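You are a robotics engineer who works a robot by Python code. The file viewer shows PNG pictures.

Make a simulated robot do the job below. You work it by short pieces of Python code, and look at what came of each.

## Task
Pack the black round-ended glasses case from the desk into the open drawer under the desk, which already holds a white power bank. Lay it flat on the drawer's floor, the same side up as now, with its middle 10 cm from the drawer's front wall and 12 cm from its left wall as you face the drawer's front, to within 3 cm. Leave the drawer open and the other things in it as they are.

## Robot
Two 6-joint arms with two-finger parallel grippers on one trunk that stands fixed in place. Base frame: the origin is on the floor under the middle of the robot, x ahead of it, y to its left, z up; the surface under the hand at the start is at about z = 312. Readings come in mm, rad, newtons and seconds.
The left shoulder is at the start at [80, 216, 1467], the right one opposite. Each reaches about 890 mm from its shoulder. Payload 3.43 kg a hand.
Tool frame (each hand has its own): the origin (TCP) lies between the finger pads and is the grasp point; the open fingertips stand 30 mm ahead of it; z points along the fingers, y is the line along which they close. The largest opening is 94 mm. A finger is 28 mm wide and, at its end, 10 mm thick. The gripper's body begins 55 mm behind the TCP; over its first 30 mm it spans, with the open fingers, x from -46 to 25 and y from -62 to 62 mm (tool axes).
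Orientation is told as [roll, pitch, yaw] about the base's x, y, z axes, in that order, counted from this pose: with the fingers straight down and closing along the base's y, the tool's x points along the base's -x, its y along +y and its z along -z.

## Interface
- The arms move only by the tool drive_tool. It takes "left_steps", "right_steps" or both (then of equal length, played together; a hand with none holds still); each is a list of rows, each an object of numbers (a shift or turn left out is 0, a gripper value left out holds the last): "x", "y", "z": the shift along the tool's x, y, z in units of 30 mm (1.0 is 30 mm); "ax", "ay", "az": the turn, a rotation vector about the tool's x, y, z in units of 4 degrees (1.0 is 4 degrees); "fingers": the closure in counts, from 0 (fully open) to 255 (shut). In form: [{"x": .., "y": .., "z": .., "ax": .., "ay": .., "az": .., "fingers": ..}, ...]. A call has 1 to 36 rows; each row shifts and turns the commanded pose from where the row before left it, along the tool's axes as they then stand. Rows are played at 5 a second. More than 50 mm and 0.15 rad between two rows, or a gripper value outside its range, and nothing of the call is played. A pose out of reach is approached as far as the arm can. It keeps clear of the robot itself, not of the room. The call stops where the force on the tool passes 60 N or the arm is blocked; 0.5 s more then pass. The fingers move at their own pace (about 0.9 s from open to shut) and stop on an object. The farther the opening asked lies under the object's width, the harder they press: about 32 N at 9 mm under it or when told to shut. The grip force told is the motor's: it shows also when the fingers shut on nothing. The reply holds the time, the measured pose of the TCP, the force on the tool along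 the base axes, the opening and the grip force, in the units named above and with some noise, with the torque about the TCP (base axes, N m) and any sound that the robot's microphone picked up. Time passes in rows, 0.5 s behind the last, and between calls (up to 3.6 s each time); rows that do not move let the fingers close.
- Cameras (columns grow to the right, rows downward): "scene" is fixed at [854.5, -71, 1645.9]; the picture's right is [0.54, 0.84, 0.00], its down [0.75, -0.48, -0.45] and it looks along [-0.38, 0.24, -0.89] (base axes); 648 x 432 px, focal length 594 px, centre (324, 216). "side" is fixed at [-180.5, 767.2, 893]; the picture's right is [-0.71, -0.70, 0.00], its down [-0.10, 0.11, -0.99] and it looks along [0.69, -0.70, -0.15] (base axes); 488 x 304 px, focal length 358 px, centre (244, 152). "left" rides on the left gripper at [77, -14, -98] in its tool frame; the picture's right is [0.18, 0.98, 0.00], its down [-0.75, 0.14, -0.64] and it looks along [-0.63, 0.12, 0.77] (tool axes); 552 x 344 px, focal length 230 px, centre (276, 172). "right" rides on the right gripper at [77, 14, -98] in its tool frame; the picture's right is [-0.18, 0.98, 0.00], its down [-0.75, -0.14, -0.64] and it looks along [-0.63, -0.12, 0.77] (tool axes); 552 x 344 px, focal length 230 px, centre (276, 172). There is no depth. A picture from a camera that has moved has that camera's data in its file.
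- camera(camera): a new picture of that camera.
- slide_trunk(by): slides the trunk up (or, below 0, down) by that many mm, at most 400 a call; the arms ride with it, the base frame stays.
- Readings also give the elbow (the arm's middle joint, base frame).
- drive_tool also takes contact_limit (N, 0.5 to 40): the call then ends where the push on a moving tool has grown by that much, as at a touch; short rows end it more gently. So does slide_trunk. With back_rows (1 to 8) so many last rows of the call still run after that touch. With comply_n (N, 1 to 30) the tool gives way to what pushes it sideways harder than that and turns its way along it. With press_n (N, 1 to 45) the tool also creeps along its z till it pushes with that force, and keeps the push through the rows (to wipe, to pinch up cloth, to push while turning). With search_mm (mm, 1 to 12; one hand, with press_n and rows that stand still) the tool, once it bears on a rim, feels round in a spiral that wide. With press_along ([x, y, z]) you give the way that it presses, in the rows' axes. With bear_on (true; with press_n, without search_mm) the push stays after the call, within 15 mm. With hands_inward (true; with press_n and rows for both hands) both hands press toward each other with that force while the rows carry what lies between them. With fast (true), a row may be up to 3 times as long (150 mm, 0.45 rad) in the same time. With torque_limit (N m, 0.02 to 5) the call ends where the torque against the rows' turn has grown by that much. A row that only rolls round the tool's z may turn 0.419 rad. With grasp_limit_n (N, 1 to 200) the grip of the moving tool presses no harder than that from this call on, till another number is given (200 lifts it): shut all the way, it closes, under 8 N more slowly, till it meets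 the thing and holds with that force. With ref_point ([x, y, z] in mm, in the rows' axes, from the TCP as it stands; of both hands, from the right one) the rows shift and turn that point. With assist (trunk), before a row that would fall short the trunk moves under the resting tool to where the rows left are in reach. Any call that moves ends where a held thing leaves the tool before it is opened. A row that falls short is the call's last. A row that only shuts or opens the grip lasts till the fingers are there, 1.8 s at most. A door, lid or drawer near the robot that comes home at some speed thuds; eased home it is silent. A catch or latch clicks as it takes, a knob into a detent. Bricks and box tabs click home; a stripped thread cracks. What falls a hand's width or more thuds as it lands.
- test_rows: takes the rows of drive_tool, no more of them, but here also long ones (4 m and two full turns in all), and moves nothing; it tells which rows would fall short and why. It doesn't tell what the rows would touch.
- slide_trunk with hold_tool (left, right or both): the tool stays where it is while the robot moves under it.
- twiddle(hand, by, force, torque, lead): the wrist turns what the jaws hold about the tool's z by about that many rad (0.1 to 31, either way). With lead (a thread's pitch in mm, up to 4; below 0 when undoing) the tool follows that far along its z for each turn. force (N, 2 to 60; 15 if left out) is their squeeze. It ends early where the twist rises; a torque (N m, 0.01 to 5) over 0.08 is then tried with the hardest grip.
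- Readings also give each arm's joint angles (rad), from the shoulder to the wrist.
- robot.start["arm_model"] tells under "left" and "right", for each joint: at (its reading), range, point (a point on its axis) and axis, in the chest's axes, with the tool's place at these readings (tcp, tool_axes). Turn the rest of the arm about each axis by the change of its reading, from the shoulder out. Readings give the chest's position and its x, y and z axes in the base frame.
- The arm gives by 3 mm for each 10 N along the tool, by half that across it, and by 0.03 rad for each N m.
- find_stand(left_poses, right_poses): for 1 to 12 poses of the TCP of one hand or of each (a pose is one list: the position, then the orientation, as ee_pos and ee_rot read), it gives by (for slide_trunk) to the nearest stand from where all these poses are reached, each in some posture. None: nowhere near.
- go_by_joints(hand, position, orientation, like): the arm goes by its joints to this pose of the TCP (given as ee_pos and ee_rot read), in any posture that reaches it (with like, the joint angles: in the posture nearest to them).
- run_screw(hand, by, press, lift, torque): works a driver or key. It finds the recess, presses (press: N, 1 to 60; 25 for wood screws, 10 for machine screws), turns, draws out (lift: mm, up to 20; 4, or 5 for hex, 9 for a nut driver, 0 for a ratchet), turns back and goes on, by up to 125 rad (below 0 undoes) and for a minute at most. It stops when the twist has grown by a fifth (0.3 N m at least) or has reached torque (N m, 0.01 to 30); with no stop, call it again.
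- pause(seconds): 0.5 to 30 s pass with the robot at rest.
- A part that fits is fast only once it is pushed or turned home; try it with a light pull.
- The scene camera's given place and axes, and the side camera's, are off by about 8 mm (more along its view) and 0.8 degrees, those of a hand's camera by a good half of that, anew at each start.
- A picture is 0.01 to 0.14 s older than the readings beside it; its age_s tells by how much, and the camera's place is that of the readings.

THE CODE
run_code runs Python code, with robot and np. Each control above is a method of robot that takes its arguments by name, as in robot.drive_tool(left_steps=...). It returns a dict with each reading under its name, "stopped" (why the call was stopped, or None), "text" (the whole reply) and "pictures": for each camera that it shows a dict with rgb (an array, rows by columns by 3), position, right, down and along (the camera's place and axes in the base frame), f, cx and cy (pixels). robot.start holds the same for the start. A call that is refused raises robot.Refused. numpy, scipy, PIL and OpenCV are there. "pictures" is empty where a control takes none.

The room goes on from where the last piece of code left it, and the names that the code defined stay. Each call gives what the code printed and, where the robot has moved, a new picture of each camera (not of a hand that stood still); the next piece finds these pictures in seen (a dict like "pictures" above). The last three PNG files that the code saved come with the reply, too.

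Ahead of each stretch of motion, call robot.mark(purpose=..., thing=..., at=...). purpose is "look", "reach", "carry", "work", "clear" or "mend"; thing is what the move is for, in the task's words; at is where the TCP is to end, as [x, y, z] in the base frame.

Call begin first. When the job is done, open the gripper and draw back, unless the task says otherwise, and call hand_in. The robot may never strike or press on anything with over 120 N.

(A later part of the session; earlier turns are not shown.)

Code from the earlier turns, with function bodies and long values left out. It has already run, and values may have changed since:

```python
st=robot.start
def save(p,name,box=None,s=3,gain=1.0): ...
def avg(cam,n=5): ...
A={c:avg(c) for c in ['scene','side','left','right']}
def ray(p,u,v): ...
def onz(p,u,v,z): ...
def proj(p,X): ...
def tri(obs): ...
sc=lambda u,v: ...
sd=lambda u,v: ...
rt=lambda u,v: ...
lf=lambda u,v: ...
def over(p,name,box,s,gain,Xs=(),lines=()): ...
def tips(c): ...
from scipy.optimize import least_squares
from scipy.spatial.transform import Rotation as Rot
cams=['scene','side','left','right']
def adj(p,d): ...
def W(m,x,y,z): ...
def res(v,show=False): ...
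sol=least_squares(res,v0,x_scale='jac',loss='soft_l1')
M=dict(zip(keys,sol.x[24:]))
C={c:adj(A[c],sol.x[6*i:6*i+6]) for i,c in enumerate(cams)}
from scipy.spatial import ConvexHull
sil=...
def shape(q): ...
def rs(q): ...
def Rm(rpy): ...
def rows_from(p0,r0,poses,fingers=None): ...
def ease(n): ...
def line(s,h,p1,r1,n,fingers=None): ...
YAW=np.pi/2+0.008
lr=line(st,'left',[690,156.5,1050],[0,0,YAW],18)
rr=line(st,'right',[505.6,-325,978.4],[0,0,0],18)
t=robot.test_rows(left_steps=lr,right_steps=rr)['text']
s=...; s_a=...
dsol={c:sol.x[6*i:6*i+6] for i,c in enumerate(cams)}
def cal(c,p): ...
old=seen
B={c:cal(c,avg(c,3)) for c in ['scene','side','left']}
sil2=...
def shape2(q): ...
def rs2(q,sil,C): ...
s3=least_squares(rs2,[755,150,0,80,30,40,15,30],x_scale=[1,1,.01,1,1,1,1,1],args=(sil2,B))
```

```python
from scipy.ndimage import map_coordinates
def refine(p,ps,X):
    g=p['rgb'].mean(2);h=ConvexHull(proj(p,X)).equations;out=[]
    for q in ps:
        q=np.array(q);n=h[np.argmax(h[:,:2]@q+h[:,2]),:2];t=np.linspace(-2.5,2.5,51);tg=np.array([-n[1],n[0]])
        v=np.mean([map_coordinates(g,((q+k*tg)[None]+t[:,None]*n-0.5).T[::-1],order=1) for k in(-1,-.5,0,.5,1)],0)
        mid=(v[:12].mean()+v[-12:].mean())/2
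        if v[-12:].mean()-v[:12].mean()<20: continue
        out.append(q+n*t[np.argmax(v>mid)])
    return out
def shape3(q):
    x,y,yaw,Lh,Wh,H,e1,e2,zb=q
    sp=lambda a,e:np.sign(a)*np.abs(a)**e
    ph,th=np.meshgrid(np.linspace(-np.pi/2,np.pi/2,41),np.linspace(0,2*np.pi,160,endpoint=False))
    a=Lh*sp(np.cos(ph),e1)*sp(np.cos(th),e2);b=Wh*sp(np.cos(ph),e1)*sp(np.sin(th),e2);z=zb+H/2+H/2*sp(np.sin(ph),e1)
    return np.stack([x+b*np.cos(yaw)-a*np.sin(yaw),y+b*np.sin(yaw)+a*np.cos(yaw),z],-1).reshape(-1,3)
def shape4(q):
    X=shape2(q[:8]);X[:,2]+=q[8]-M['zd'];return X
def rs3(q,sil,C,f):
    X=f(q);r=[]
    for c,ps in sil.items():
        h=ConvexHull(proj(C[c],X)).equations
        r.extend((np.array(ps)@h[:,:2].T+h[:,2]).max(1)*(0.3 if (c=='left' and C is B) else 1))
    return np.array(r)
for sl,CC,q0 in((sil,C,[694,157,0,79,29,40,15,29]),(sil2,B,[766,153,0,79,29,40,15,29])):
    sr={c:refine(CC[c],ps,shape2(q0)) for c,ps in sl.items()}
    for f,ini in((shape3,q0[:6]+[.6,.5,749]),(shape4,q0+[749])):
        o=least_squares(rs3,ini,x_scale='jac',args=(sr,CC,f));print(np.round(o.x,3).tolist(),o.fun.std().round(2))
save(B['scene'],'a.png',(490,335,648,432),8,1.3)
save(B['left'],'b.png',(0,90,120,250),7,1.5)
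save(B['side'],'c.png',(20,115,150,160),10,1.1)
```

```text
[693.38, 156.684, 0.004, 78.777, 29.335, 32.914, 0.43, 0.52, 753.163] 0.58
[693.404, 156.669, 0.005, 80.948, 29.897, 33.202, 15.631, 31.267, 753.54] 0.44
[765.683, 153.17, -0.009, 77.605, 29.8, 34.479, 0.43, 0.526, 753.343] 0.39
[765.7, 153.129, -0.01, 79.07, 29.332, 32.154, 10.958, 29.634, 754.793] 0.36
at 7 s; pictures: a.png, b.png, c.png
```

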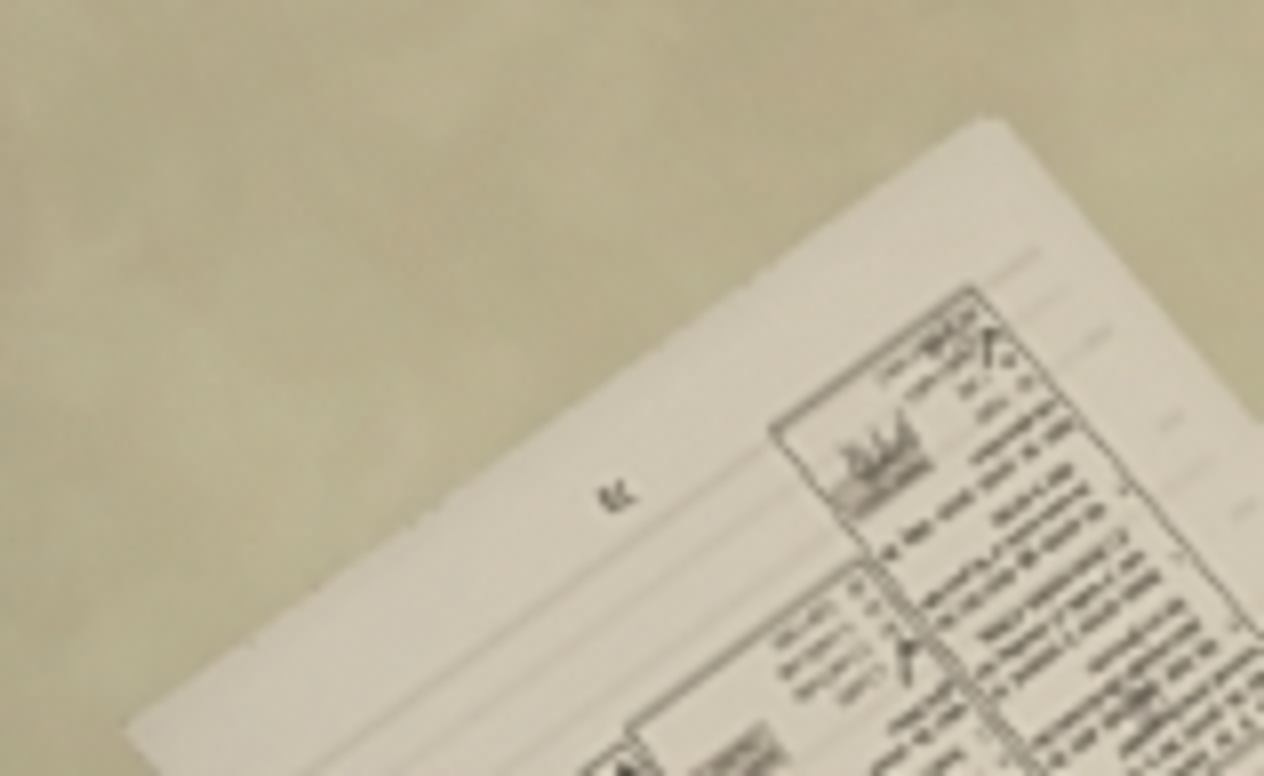

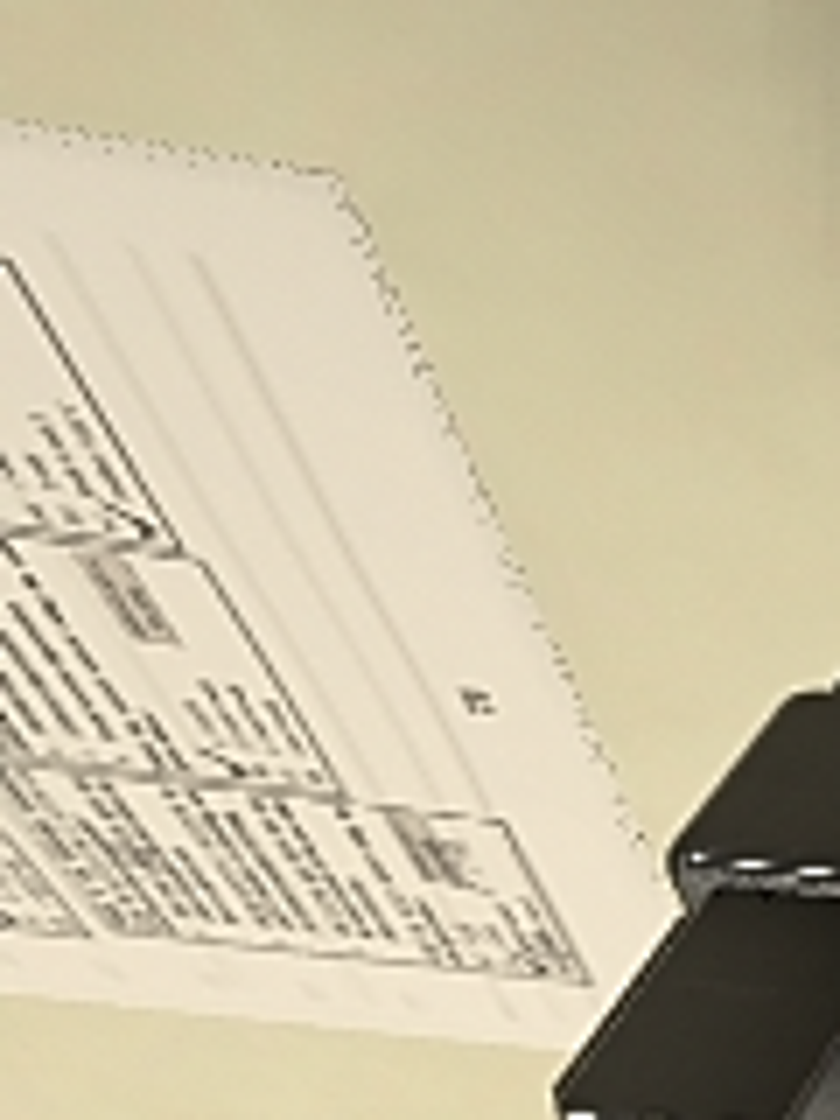

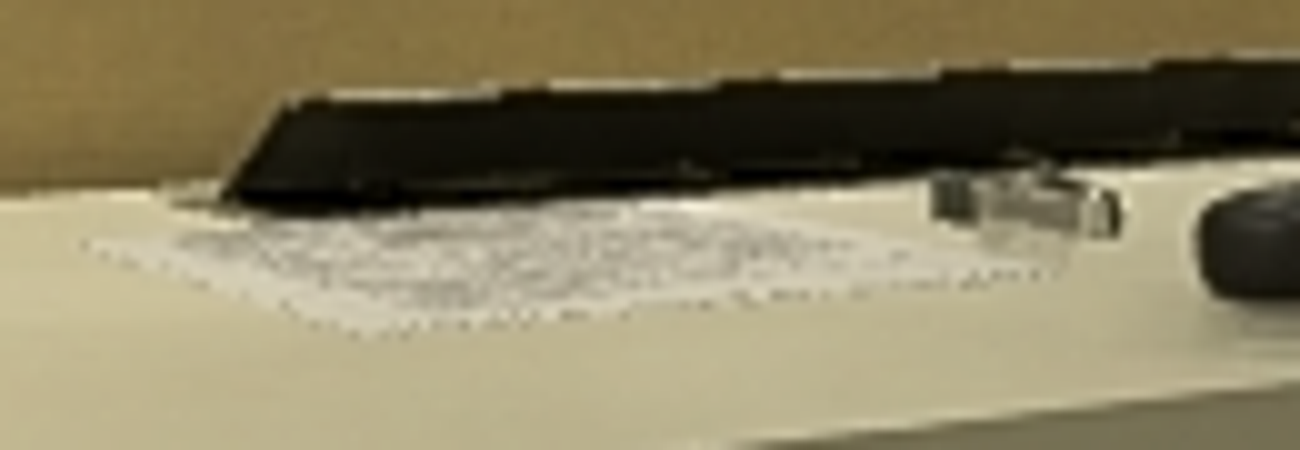

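```python
print(tri([(B['scene'],490+123/8,335+735/8),(B['left'],335/7,90+173/7),(B['side'],20+105,115+27.3)]))
print(tri([(B['scene'],490+993/8,335+113/8),(B['side'],20+36,115+33.5)]))
YAW=np.pi/2-0.009
def ori(lean,yaw=None):
    return (Rot.from_euler('y',-np.radians(lean))*Rot.from_euler('z',YAW if yaw is None else yaw)).as_euler('xyz')
print(ori(7),Rm(ori(7))[:,2])
# same arm posture as after an 85 mm lower trunk
t=robot.test_rows(left_steps=rows_from(s['left_ee_pos'],s['left_ee_rot'],[([689,155,851+85],[0,0,YAW]),([725,154,848+85],ori(3.5)),([761,153,843+85],ori(7))]))['text'];print(t)
if t.startswith('every'):
    robot.mark(purpose='reach',thing='black round-ended glasses case',at=[761,153,843])
    s=robot.slide_trunk(by=-85,hold_tool='left');print(s['text'])
    lr=line(s,'left',[761,153,843],ori(7),7)
    t=robot.test_rows(left_steps=lr)['text'];print(t)
    if t.startswith('every') and not s['stopped']:
        s=robot.drive_tool(left_steps=lr);print(s['text'])
```

```text
(array([899.06775555, 213.252074  , 750.05047794]), [array([ 1.2, -0.3]), array([-0.8,  0.3]), array([0.6, 0.3])])
(array([900.23333595, 423.77468783, 751.15335231]), [array([-0.2,  0.1]), array([-0.1, -0. ])])
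[-1.22168149e-01 -1.09680950e-03  1.56186341e+00] [ 1.21869343e-01 -1.59594560e-16 -9.92546152e-01]
every row is in reach
time: 9.1
left_ee_pos: [688.9, 155.4, 850.7]
left_ee_rot: [0.002, -0.001, 1.578]
left_force: [0.2, 0.3, 0.0]
left_moment: [-0.01, 0.0, 0.0]
left_gripper_width: 93.9
left_grip_force: 0.1
left_joint angles: [-0.098, 0.878, 0.0, 1.054, 0.0, -1.934, 1.676]
left_elbow: [384.5, 187.2, 978.9]
right_ee_pos: [505.8, -324.9, 694.2]
right_ee_rot: [0.001, -0.001, 0.001]
right_force: [-0.2, -0.1, 0.4]
right_moment: [0.01, 0.03, 0.0]
right_gripper_width: 93.9
right_grip_force: 0.0
right_joint angles: [0.251, 0.251, 0.0, 1.623, 0.0, -1.874, -0.25]
right_elbow: [203.8, -249.9, 839.0]
trunk travel left (down, up): [-513.0, 327.0]
chest position: [-0.4, 0.0, 1180.8]
chest axes: [[1.0, 0.0, -0.0003], [0.0, 1.0, 0.0], [0.0003, 0.0, 1.0]]
every row is in reach
time: 10.8
left_ee_pos: [762.1, 153.1, 843.0]
left_ee_rot: [-0.122, -0.002, 1.561]
left_force: [0.0, -0.5, 0.4]
left_moment: [0.01, -0.01, 0.02]
left_gripper_width: 93.9
left_grip_force: 0.2
left_joint angles: [-0.096, 1.091, 0.0, 0.595, -0.012, -1.564, 1.655]
left_elbow: [418.1, 184.5, 1049.1]
right_ee_pos: [505.7, -324.9, 693.7]
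right_ee_rot: [0.001, -0.001, 0.001]
right_force: [-0.3, -0.7, 0.2]
right_moment: [-0.03, 0.01, 0.03]
right_gripper_width: 93.9
right_grip_force: 0.0
right_joint angles: [0.251, 0.25, 0.0, 1.623, 0.0, -1.873, -0.25]
right_elbow: [203.8, -249.9, 839.0]
left joints allow a turn about the tool's z of: [4.538, -1.222]
trunk travel left (down, up): [-513.0, 327.0]
chest position: [-0.4, 0.0, 1180.8]
chest axes: [[1.0, 0.0, -0.0003], [0.0, 1.0, 0.0], [0.0003, 0.0, 1.0]]
at 11 s; pictures: scene, right, left, side
```

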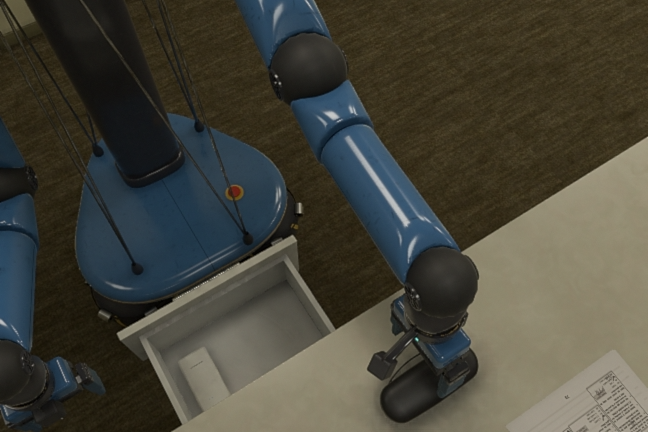

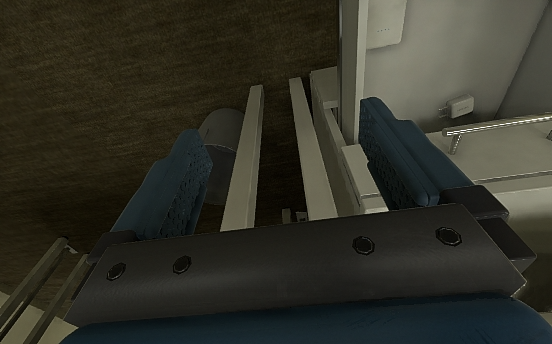

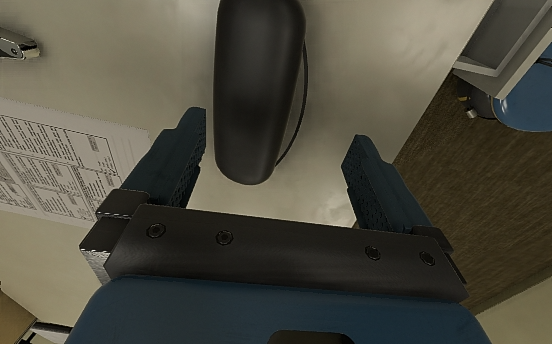

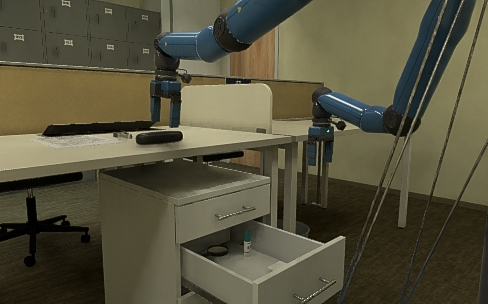

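```python
import cv2
def blob(p):
    g=p['rgb'].mean(2)[0:195,207:330]; m=(g<60).astype(np.uint8)
    m=cv2.morphologyEx(m,cv2.MORPH_OPEN,np.ones((9,9)))
    c=max(cv2.findContours(m,cv2.RETR_EXTERNAL,cv2.CHAIN_APPROX_NONE)[0],key=cv2.contourArea)
    c=cv2.convexHull(c);mm=cv2.moments(c);return round(207+mm['m10']/mm['m00'],2),round(mm['m01']/mm['m00'],2),mm['m00']
print(blob(seen['left']))
for i in range(3):
    r=robot.camera(camera='left');print(r.get('time'),blob(r['pictures']['left']))
    if i<2: s=robot.pause(seconds=1.0)
print(s['text'])
B={c:cal(c,avg(c,3)) for c in ['scene','side','left']}
save(B['scene'],'a.png',(365,322,495,432),9,1.8)
save(B['side'],'b.png',(124,118,199,158),16,1.2)
save(B['left'],'c.png',(120,0,440,230),4,1.8)
```

```text
(256.9, 84.51, 14863.0)
None (254.23, 82.69, 13802.0)
None (255.68, 84.61, 14602.0)
None (256.47, 84.59, 14848.5)
time: 12.8
left_ee_pos: [761.9, 152.9, 842.8]
left_ee_rot: [-0.122, -0.002, 1.561]
left_force: [-0.4, 0.1, -0.5]
left_mean force: [-0.02, 0.29, -0.21]
left_moment: [-0.03, 0.01, 0.01]
left_gripper_width: 93.9
left_grip_force: 0.0
left_joint angles: [-0.096, 1.089, 0.0, 0.599, -0.012, -1.566, 1.655]
left_elbow: [417.2, 180.8, 1041.9]
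right_ee_pos: [506.4, -325.1, 692.8]
right_ee_rot: [0.001, -0.001, 0.001]
right_force: [0.6, 0.6, 0.1]
right_mean force: [-0.05, 0.05, -0.01]
right_moment: [-0.04, 0.0, 0.01]
right_gripper_width: 93.9
right_grip_force: 0.0
right_joint angles: [0.251, 0.25, 0.0, 1.623, 0.0, -1.873, -0.25]
right_elbow: [203.8, -249.9, 839.0]
trunk travel left (down, up): [-513.0, 327.0]
chest position: [-0.4, 0.0, 1180.8]
chest axes: [[1.0, 0.0, -0.0003], [0.0, 1.0, 0.0], [0.0003, 0.0, 1.0]]
at 13 s; pictures: scene, side, a.png, b.png, c.png
```

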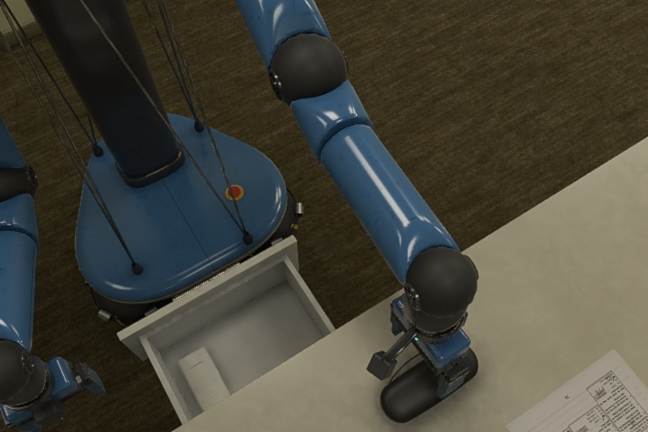

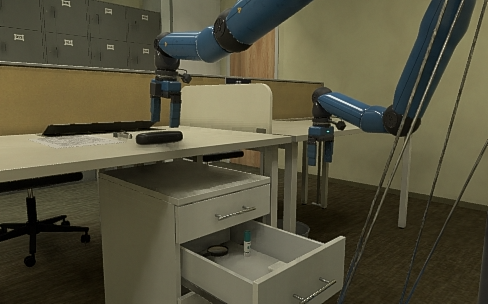

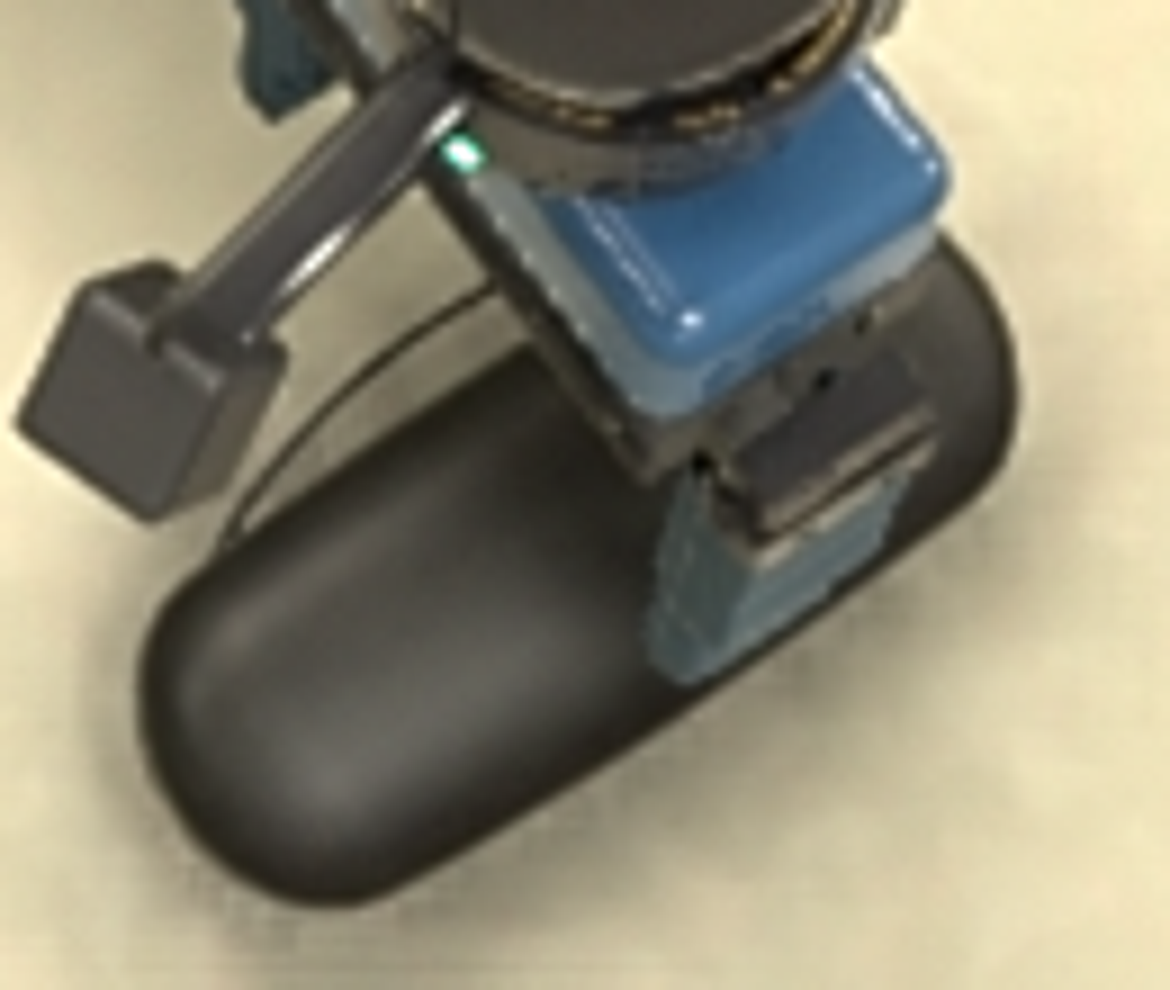

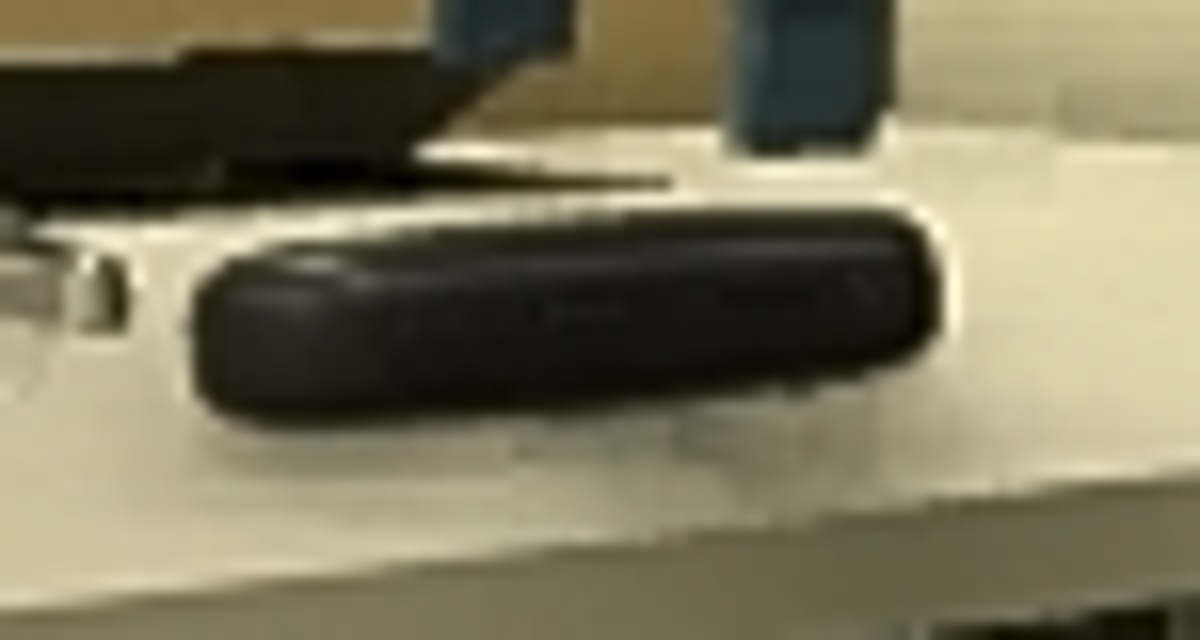

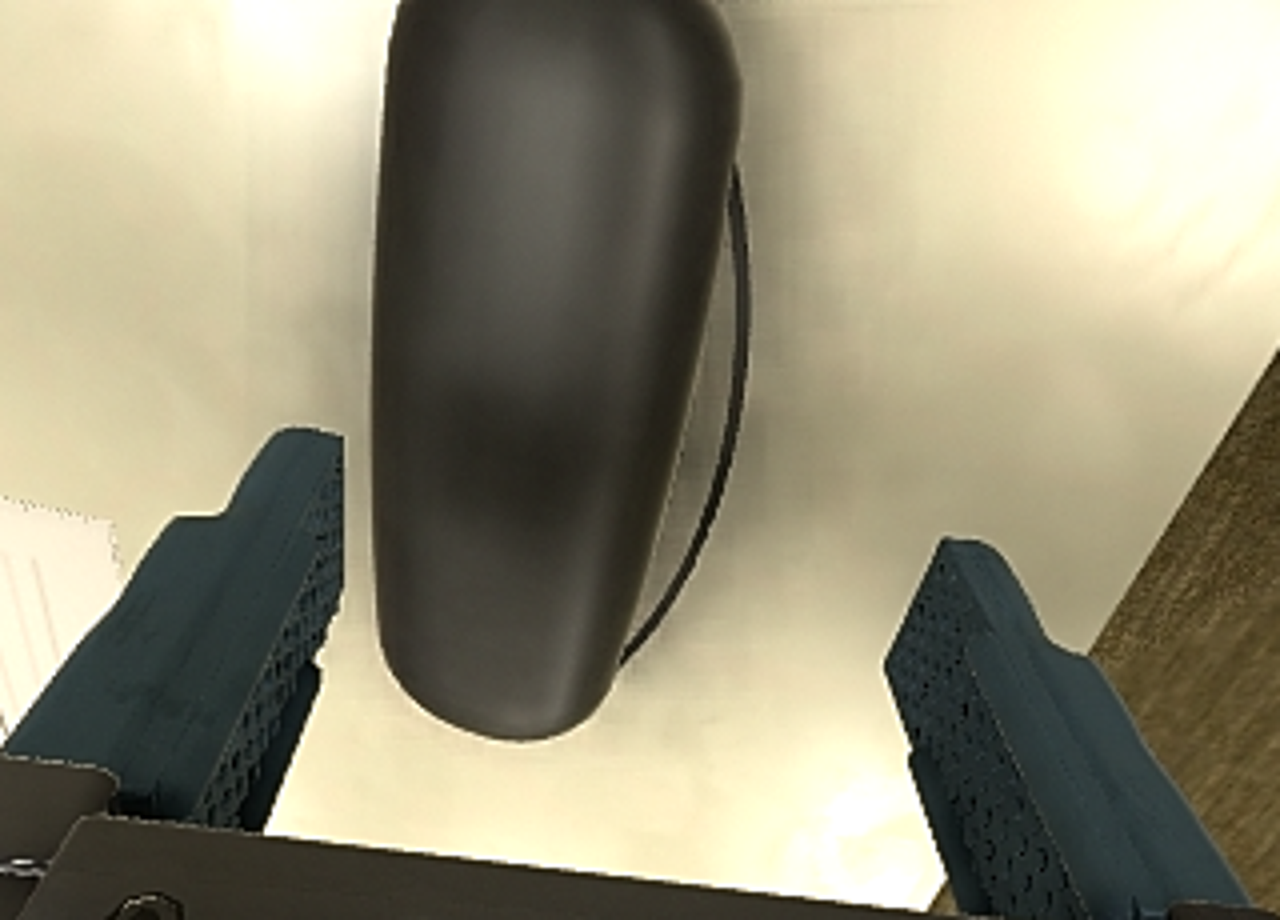

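```python
sil3={'scene':[(365+u/9,322+v/9) for u,v in [(137,690),(158,612),(210,558),(330,470),(450,390),(985,285),(1022,385),(995,475),(920,535),(780,640),(650,735),(520,820),(400,890),(325,910),(230,870),(160,785)]],
'side':[(124+u/16,118+v/16) for u,v in [(190,335),(212,275),(290,245),(500,222),(700,212),(860,210),(920,228),(945,295),(915,360),(800,388),(600,410),(400,425),(280,428),(212,402)]],
'left':[(120+u/4,v/4) for u,v in [(392,20),(380,130),(373,300),(371,450),(374,580),(385,665),(440,722),(520,741),(590,718),(645,570),(680,430),(715,260),(742,100),(728,25)]]}
q0=[788,153,0,79,29,36,15,29]
sr={c:refine(B[c],ps,shape2(q0)) for c,ps in sil3.items()}
for f,ini in((shape3,q0[:6]+[.6,.5,749]),(shape4,q0+[749])):
    o=least_squares(rs3,ini,x_scale='jac',args=(sr,B,f));print(np.round(o.x,3).tolist(),o.fun.std().round(2))
Q3=o.x
o2=least_squares(lambda q:rs3(np.r_[q,Q3[3:]],{'left':sr['left']},B,shape4),Q3[:3],x_scale='jac');print('left only',o2.x)
print('loop L',[np.round(onz(B['left'],120+u/4,v/4,770)) for u,v in[(738,170),(751,320),(742,430),(705,550),(625,660)]])
for ln in (7,9,10,11,12):
  for z in (843,835):
    print(ln,z,robot.test_rows(left_steps=line(s,'left',[783,152,z],ori(ln),4))['text'][:150])
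```

```text
[791.801, 152.609, -0.011, 77.846, 29.967, 35.523, 0.464, 0.539, 751.968] 0.41
[791.698, 152.598, -0.009, 79.322, 29.442, 33.425, 13.334, 29.982, 753.173] 0.29
left only [ 7.92050093e+02  1.52919538e+02 -1.02387848e-02]
loop L [array([763., 102., 770.]), array([754., 125., 770.]), array([751., 145., 770.]), array([752., 173., 770.]), array([764., 206., 770.])]
7 843 left hand would fall short: row 3 (row 3: the arm is stretched; short by 6.0 mm and 0.0 rad; the last pose is in reach with the trunk moved by -50.0 m
7 835 left hand would fall short: row 3 (row 3: the arm is stretched; short by 7.0 mm and 0.0 rad; the last pose is in reach with the trunk moved by -100.0 
9 843 every row is in reach
9 835 left hand would fall short: row 4 (row 4: the arm is stretched; short by 5.0 mm and 0.0 rad; the last pose is in reach with the trunk moved by -50.0 m
10 843 every row is in reach
10 835 every row is in reach
11 843 every row is in reach
11 835 every row is in reach
12 843 every row is in reach
12 835 every row is in reach
at 13 s; pictures: scene, side
```

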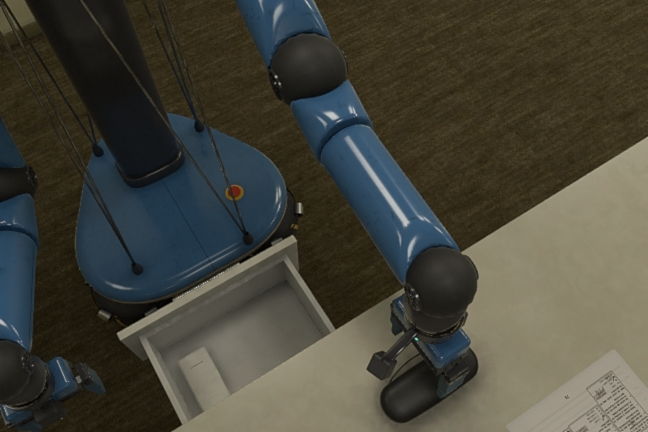

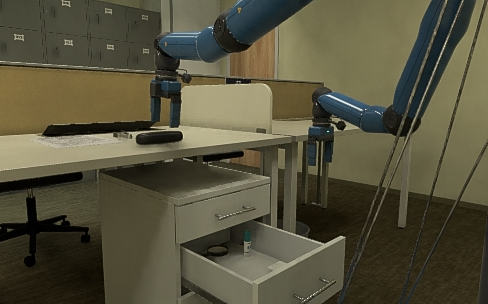

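```python
def side_span(p):
    g=p['rgb'].mean(2)[139:142,133:200].mean(0);i=np.where(g<0.45*np.percentile(g,90))[0];return 133+i.min(),133+i.max()
ref=side_span(B['side']);print(ref)
robot.mark(purpose='reach',thing='black round-ended glasses case',at=[783,152.7,793])
s=robot.drive_tool(left_steps=line(s,'left',[783,152.7,843],ori(11),4));print(s['left_ee_pos'],s['left_ee_rot'],s['stopped'])
now=side_span(robot.camera(camera='side')['pictures']['side']);print(now)
if abs(now[0]-ref[0])+abs(now[1]-ref[1])<=1 and not s['stopped']:
    s=robot.slide_trunk(by=793-s['left_ee_pos'][2],contact_limit=6)
print(s['text'])
save(robot.camera(camera='side')['pictures']['side'],'b.png',(124,110,199,158),14,1.3)
```

```text
(np.int64(136), np.int64(180))
[783.1, 153.2, 843.9] [-0.196, 0.002, 1.56] None
(np.int64(136), np.int64(180))
time: 17.4
left_ee_pos: [782.4, 152.6, 792.7]
left_ee_rot: [-0.196, 0.002, 1.56]
left_force: [-0.3, 0.0, 0.1]
left_moment: [0.01, 0.01, 0.0]
left_gripper_width: 93.9
left_grip_force: 0.1
left_joint angles: [-0.094, 1.159, 0.0, 0.445, -0.016, -1.408, 1.656]
left_elbow: [426.1, 181.3, 1021.4]
right_ee_pos: [506.4, -324.9, 642.9]
right_ee_rot: [0.001, -0.001, 0.001]
right_force: [0.3, 0.5, -0.4]
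right_moment: [-0.03, 0.01, 0.01]
right_gripper_width: 93.9
right_grip_force: 0.0
right_joint angles: [0.251, 0.25, 0.0, 1.62, 0.0, -1.869, -0.25]
right_elbow: [203.3, -248.3, 789.8]
trunk travel left (down, up): [-462.0, 378.0]
chest position: [0.4, -0.8, 1132.5]
chest axes: [[1.0, 0.0, -0.0003], [0.0, 1.0, 0.0001], [0.0003, -0.0001, 1.0]]
at 17 s; pictures: scene, right, left, side, b.png
```

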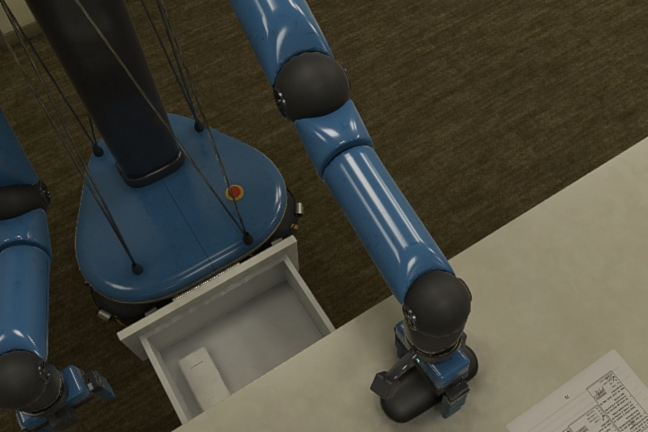

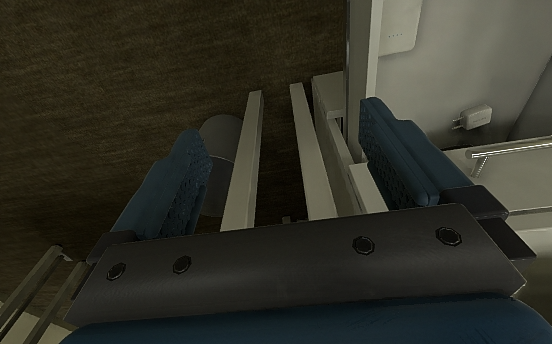

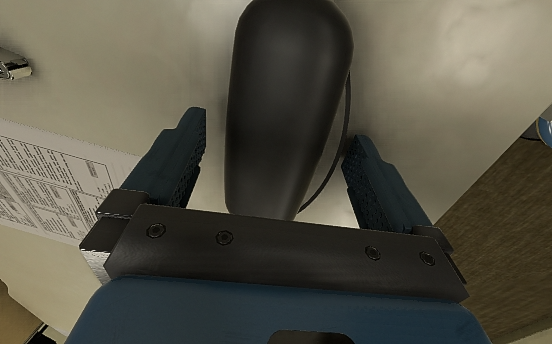

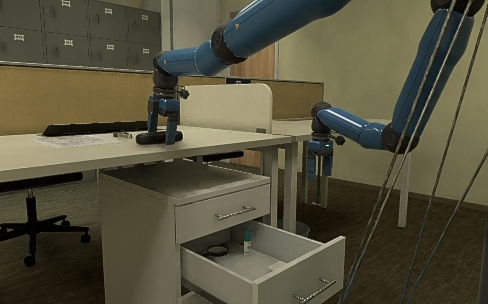

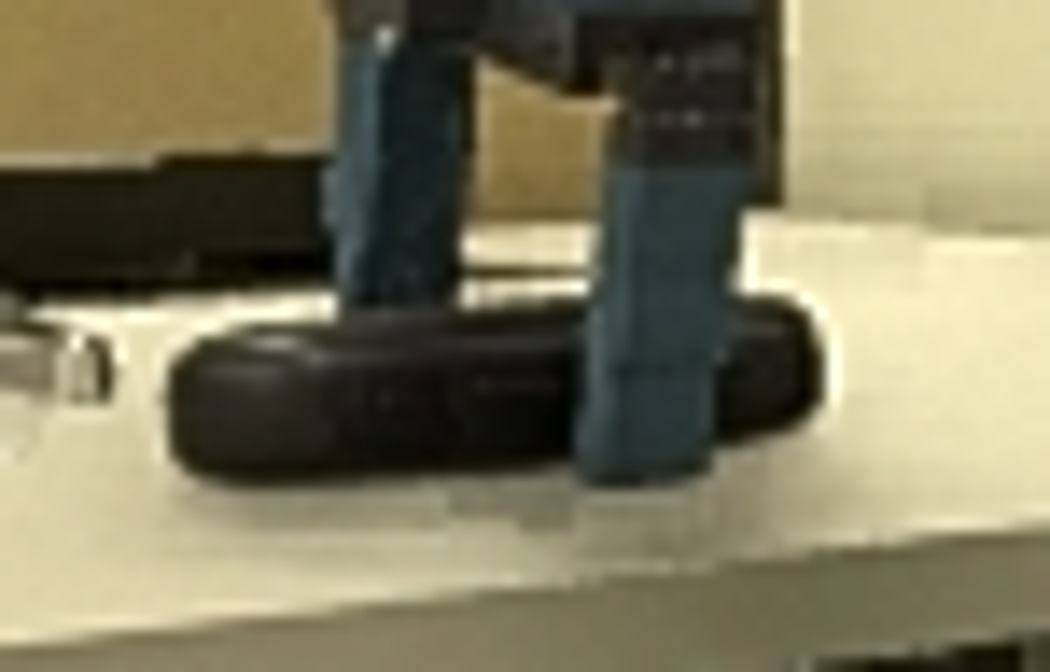

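```python
G0=cal('left',seen['left']); s_g0=s
s=robot.drive_tool(left_steps=[{'fingers':255}],grasp_limit_n=18);print(s['text'])
save(robot.camera(camera='side')['pictures']['side'],'b.png',(124,110,199,158),14,1.3)
save(robot.camera(camera='left')['pictures']['left'],'c.png',(120,0,440,230),4,1.8)
```

```text
time: 19.3
left_ee_pos: [782.3, 152.8, 792.7]
left_ee_rot: [-0.194, 0.002, 1.56]
left_force: [0.3, 0.1, -0.6]
left_mean force: [0.15, -0.2, 0.17]
left_moment: [-0.01, 0.02, -0.03]
left_gripper_width: 68.7
left_grip_force: 17.7
left_joint angles: [-0.094, 1.162, 0.0, 0.436, -0.016, -1.405, 1.655]
left_elbow: [427.0, 181.8, 1022.5]
right_ee_pos: [506.3, -324.9, 642.8]
right_ee_rot: [0.001, -0.001, 0.001]
right_force: [0.0, 0.7, 0.1]
right_mean force: [0.3, 0.03, 0.01]
right_moment: [0.0, 0.0, -0.02]
right_gripper_width: 93.9
right_grip_force: 0.0
right_joint angles: [0.251, 0.25, 0.0, 1.62, 0.0, -1.869, -0.25]
right_elbow: [201.2, -247.1, 787.0]
left joints allow a turn about the tool's z of: [4.538, -1.222]
trunk travel left (down, up): [-462.0, 378.0]
chest position: [0.3, -0.7, 1132.6]
chest axes: [[1.0, 0.0, -0.0003], [0.0, 1.0, 0.0], [0.0003, 0.0, 1.0]]
at 19 s; pictures: scene, left, side, b.png, c.png
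```

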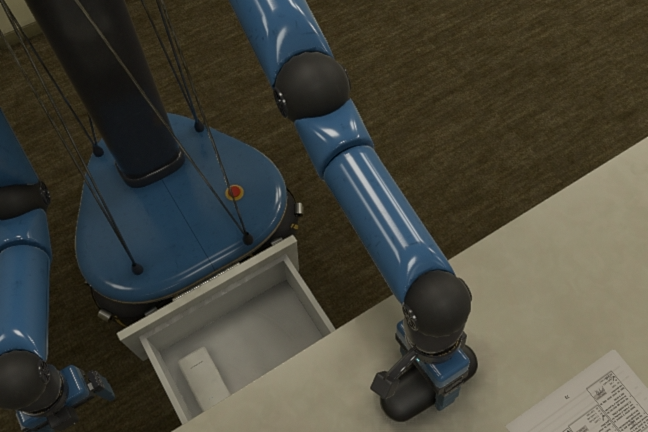

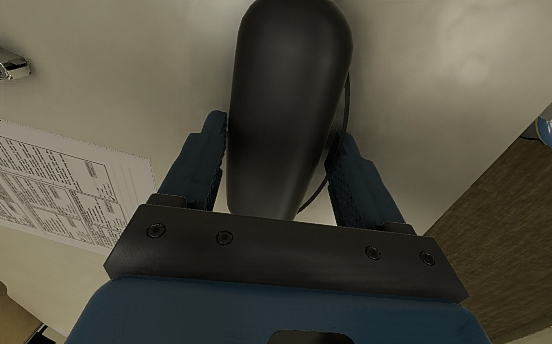

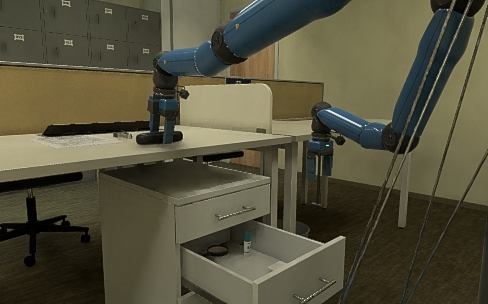

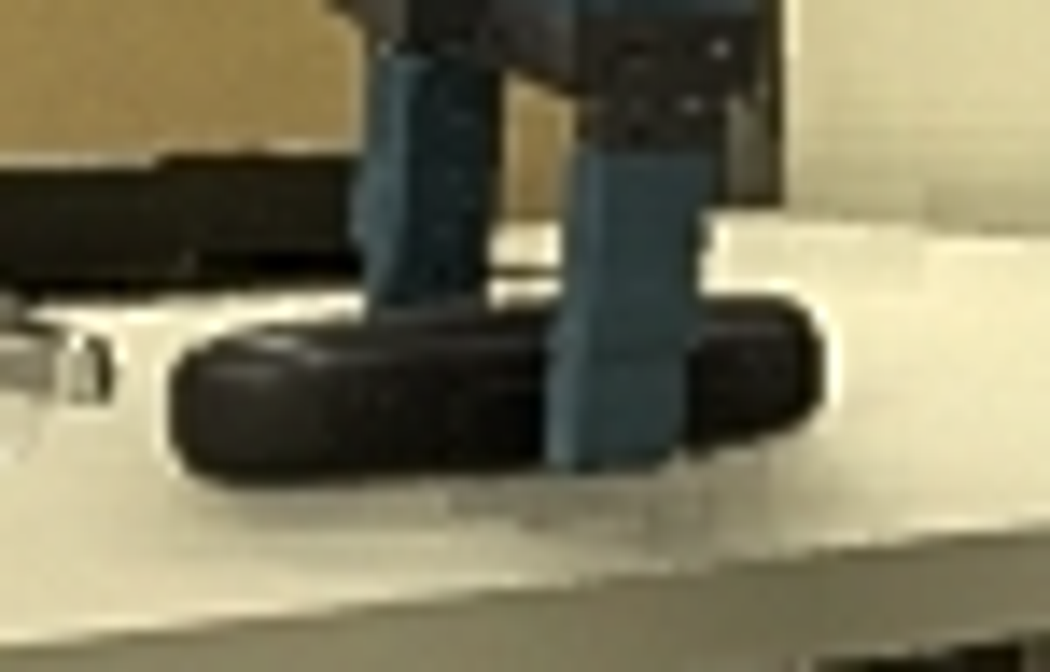

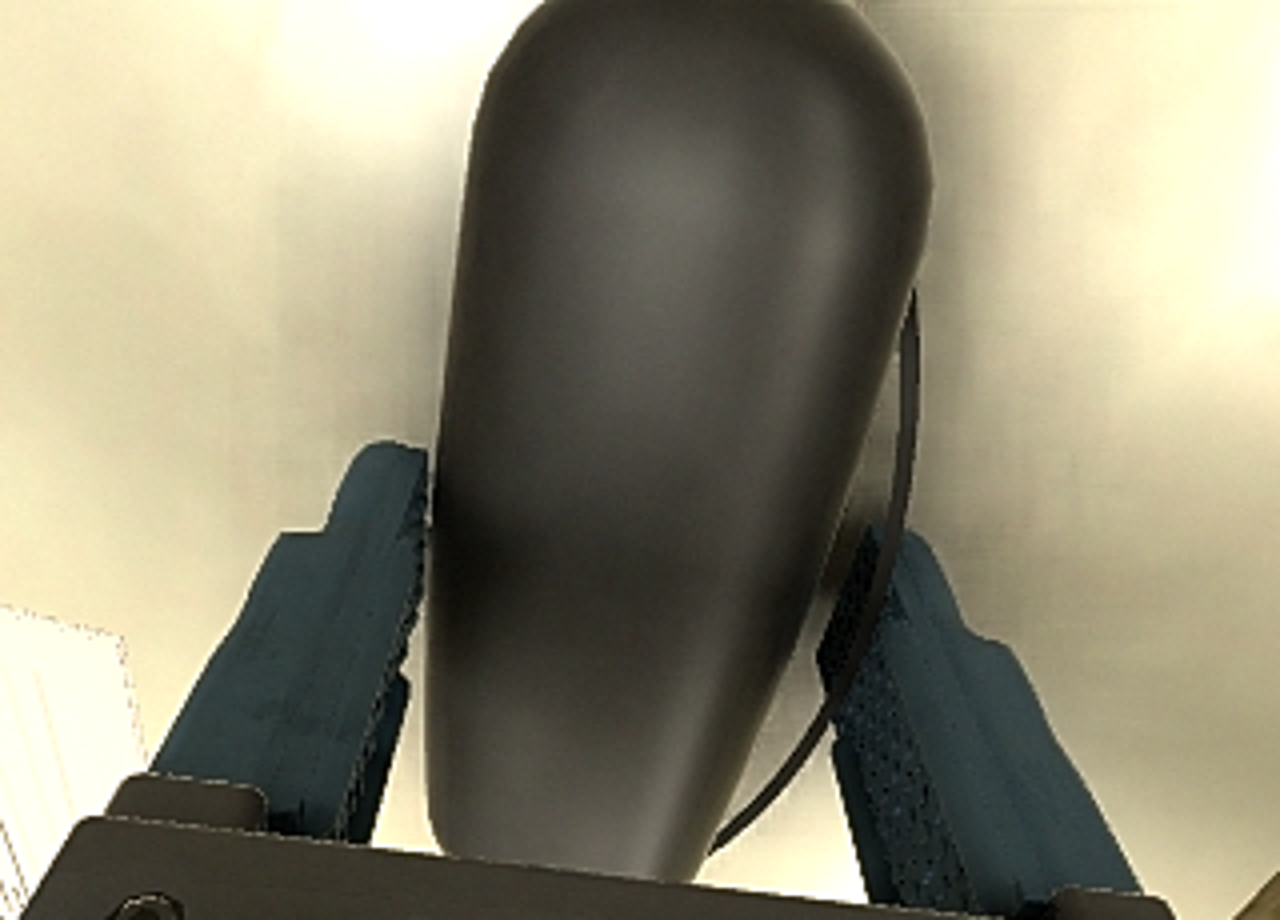

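```python
G1=cal('left',seen['left']); s_g=s
robot.mark(purpose='carry',thing='black round-ended glasses case',at=[476,10,355])
s=robot.slide_trunk(by=50);print(s['text'])
from scipy.interpolate import BSpline
def curve(ctrl,n,k=3):
    ctrl=np.array(ctrl,float);m=len(ctrl);k=min(k,m-1)
    kn=np.r_[[0]*k,np.linspace(0,1,m-k+1),[1]*k];P=BSpline(kn,ctrl,k)(np.linspace(0,1,600))
    d=np.r_[0,np.cumsum(np.linalg.norm(np.diff(P,axis=0),axis=1))]
    return np.stack([np.interp(ease(n)*d[-1],d,P[:,i]) for i in range(3)],1)
p0=np.array(s['left_ee_pos']);r0=np.array(s['left_ee_rot']);r1=np.array(s_g['left_ee_rot'])+[0,0,0.011]
path=curve([p0,[680,100,843],[560,35,830],[490,10,760],[480,10,640],[478,10,510]],22)
lr=rows_from(p0,r0,[(p,r0+(r1-r0)*t) for p,t in zip(path,ease(22))])
print(np.round(path).tolist());print(robot.test_rows(left_steps=lr)['text'])
```

```text
time: 20.6
left_ee_pos: [781.9, 152.8, 841.8]
left_ee_rot: [-0.194, 0.002, 1.56]
left_force: [1.1, -0.3, -0.9]
left_moment: [0.03, 0.03, 0.0]
left_gripper_width: 68.5
left_grip_force: 16.9
left_joint angles: [-0.094, 1.161, 0.0, 0.443, -0.016, -1.412, 1.655]
left_elbow: [427.7, 181.6, 1068.7]
right_ee_pos: [505.5, -325.3, 691.4]
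right_ee_rot: [0.001, -0.001, 0.001]
right_force: [0.9, 0.0, 0.3]
right_moment: [-0.02, 0.0, -0.02]
right_gripper_width: 93.9
right_grip_force: 0.2
right_joint angles: [0.251, 0.25, 0.0, 1.621, 0.0, -1.871, -0.251]
right_elbow: [202.7, -248.9, 842.0]
trunk travel left (down, up): [-512.0, 328.0]
chest position: [1.8, -0.2, 1179.8]
chest axes: [[1.0, 0.0, -0.0008], [0.0, 1.0, 0.0], [0.0008, 0.0, 1.0]]
[[779.0, 151.0, 842.0], [770.0, 147.0, 842.0], [755.0, 139.0, 842.0], [737.0, 129.0, 842.0], [713.0, 117.0, 841.0], [687.0, 103.0, 840.0], [658.0, 88.0, 838.0], [626.0, 71.0, 834.0], [593.0, 54.0, 826.0], [559.0, 38.0, 814.0], [529.0, 25.0, 792.0], [507.0, 16.0, 760.0], [494.0, 13.0, 723.0], [487.0, 11.0, 686.0], [483.0, 10.0, 650.0], [481.0, 10.0, 617.0], [480.0, 10.0, 587.0], [479.0, 10.0, 561.0], [479.0, 10.0, 540.0], [478.0, 10.0, 524.0], [478.0, 10.0, 514.0], [478.0, 10.0, 510.0]]
every row is in reach
at 21 s; pictures: scene, right, left, side
```

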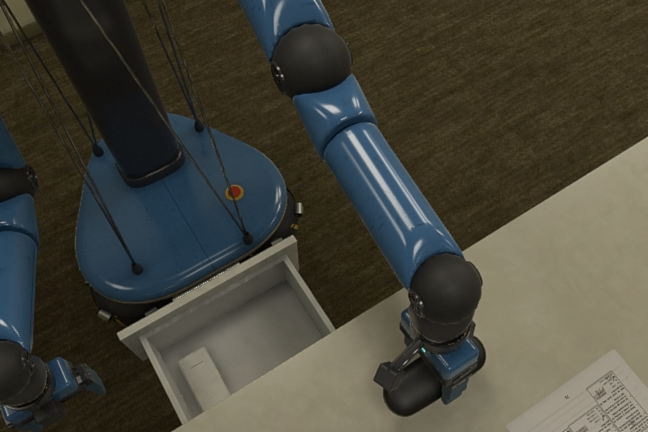

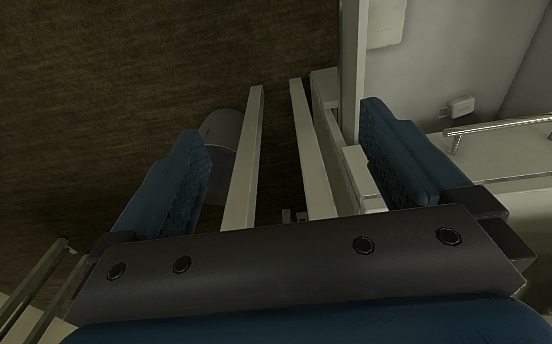

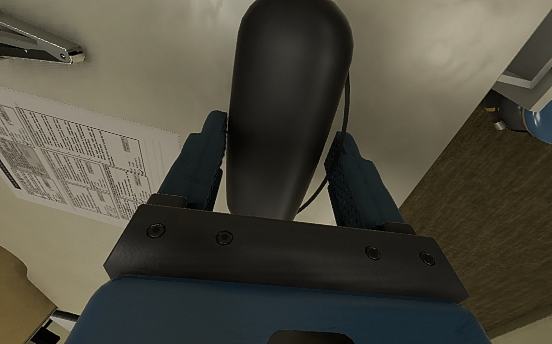

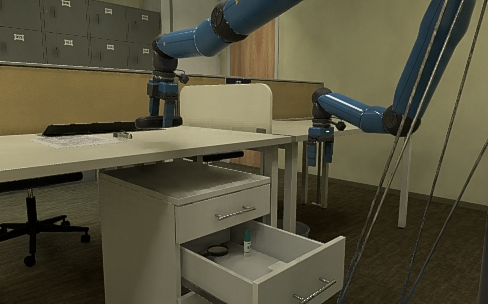

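```python
s=robot.drive_tool(left_steps=lr);print(s['text'])
B={c:cal(c,avg(c,2)) for c in ['scene','side','left']}
box=[[[x,y,z] for x,y in[(669,130),(381,130),(381,-200),(669,-200)]] for z in(312,426)]+[[[352,172,455],[352,-243,455],[367.5,-243,455],[367.5,172,455],[352,172,455]]]
over(B['left'],'a.png',None,2.5,1.6,[[481,10,312]],box)
over(B['scene'],'b.png',(100,150,400,432),4,1.5,[[481,10,312]],box)
over(B['side'],'c.png',(150,130,400,304),5,1.4,[[481,10,312]],box)
```

```text
time: 25.4
left_ee_pos: [480.1, 9.4, 510.0]
left_ee_rot: [-0.195, -0.002, 1.571]
left_force: [0.6, -0.8, -1.3]
left_moment: [-0.03, 0.01, 0.02]
left_gripper_width: 68.6
left_grip_force: 16.9
left_joint angles: [-0.52, 0.234, 0.0, 1.052, -0.11, -1.119, 2.131]
left_elbow: [181.5, 154.9, 833.9]
right_ee_pos: [505.3, -324.6, 692.4]
right_ee_rot: [0.001, -0.001, 0.001]
right_force: [-0.3, -0.1, 0.1]
right_moment: [-0.01, 0.01, 0.0]
right_gripper_width: 93.9
right_grip_force: 0.1
right_joint angles: [0.251, 0.25, 0.0, 1.621, 0.0, -1.871, -0.251]
right_elbow: [202.7, -248.9, 842.0]
left joints allow a turn about the tool's z of: [5.061, -0.873]
trunk travel left (down, up): [-512.0, 328.0]
chest position: [1.3, -0.2, 1179.8]
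chest axes: [[1.0, 0.0, -0.0002], [0.0, 1.0, 0.0], [0.0002, 0.0, 1.0]]
at 25 s; pictures: scene, left, side, a.png, b.png, c.png
```

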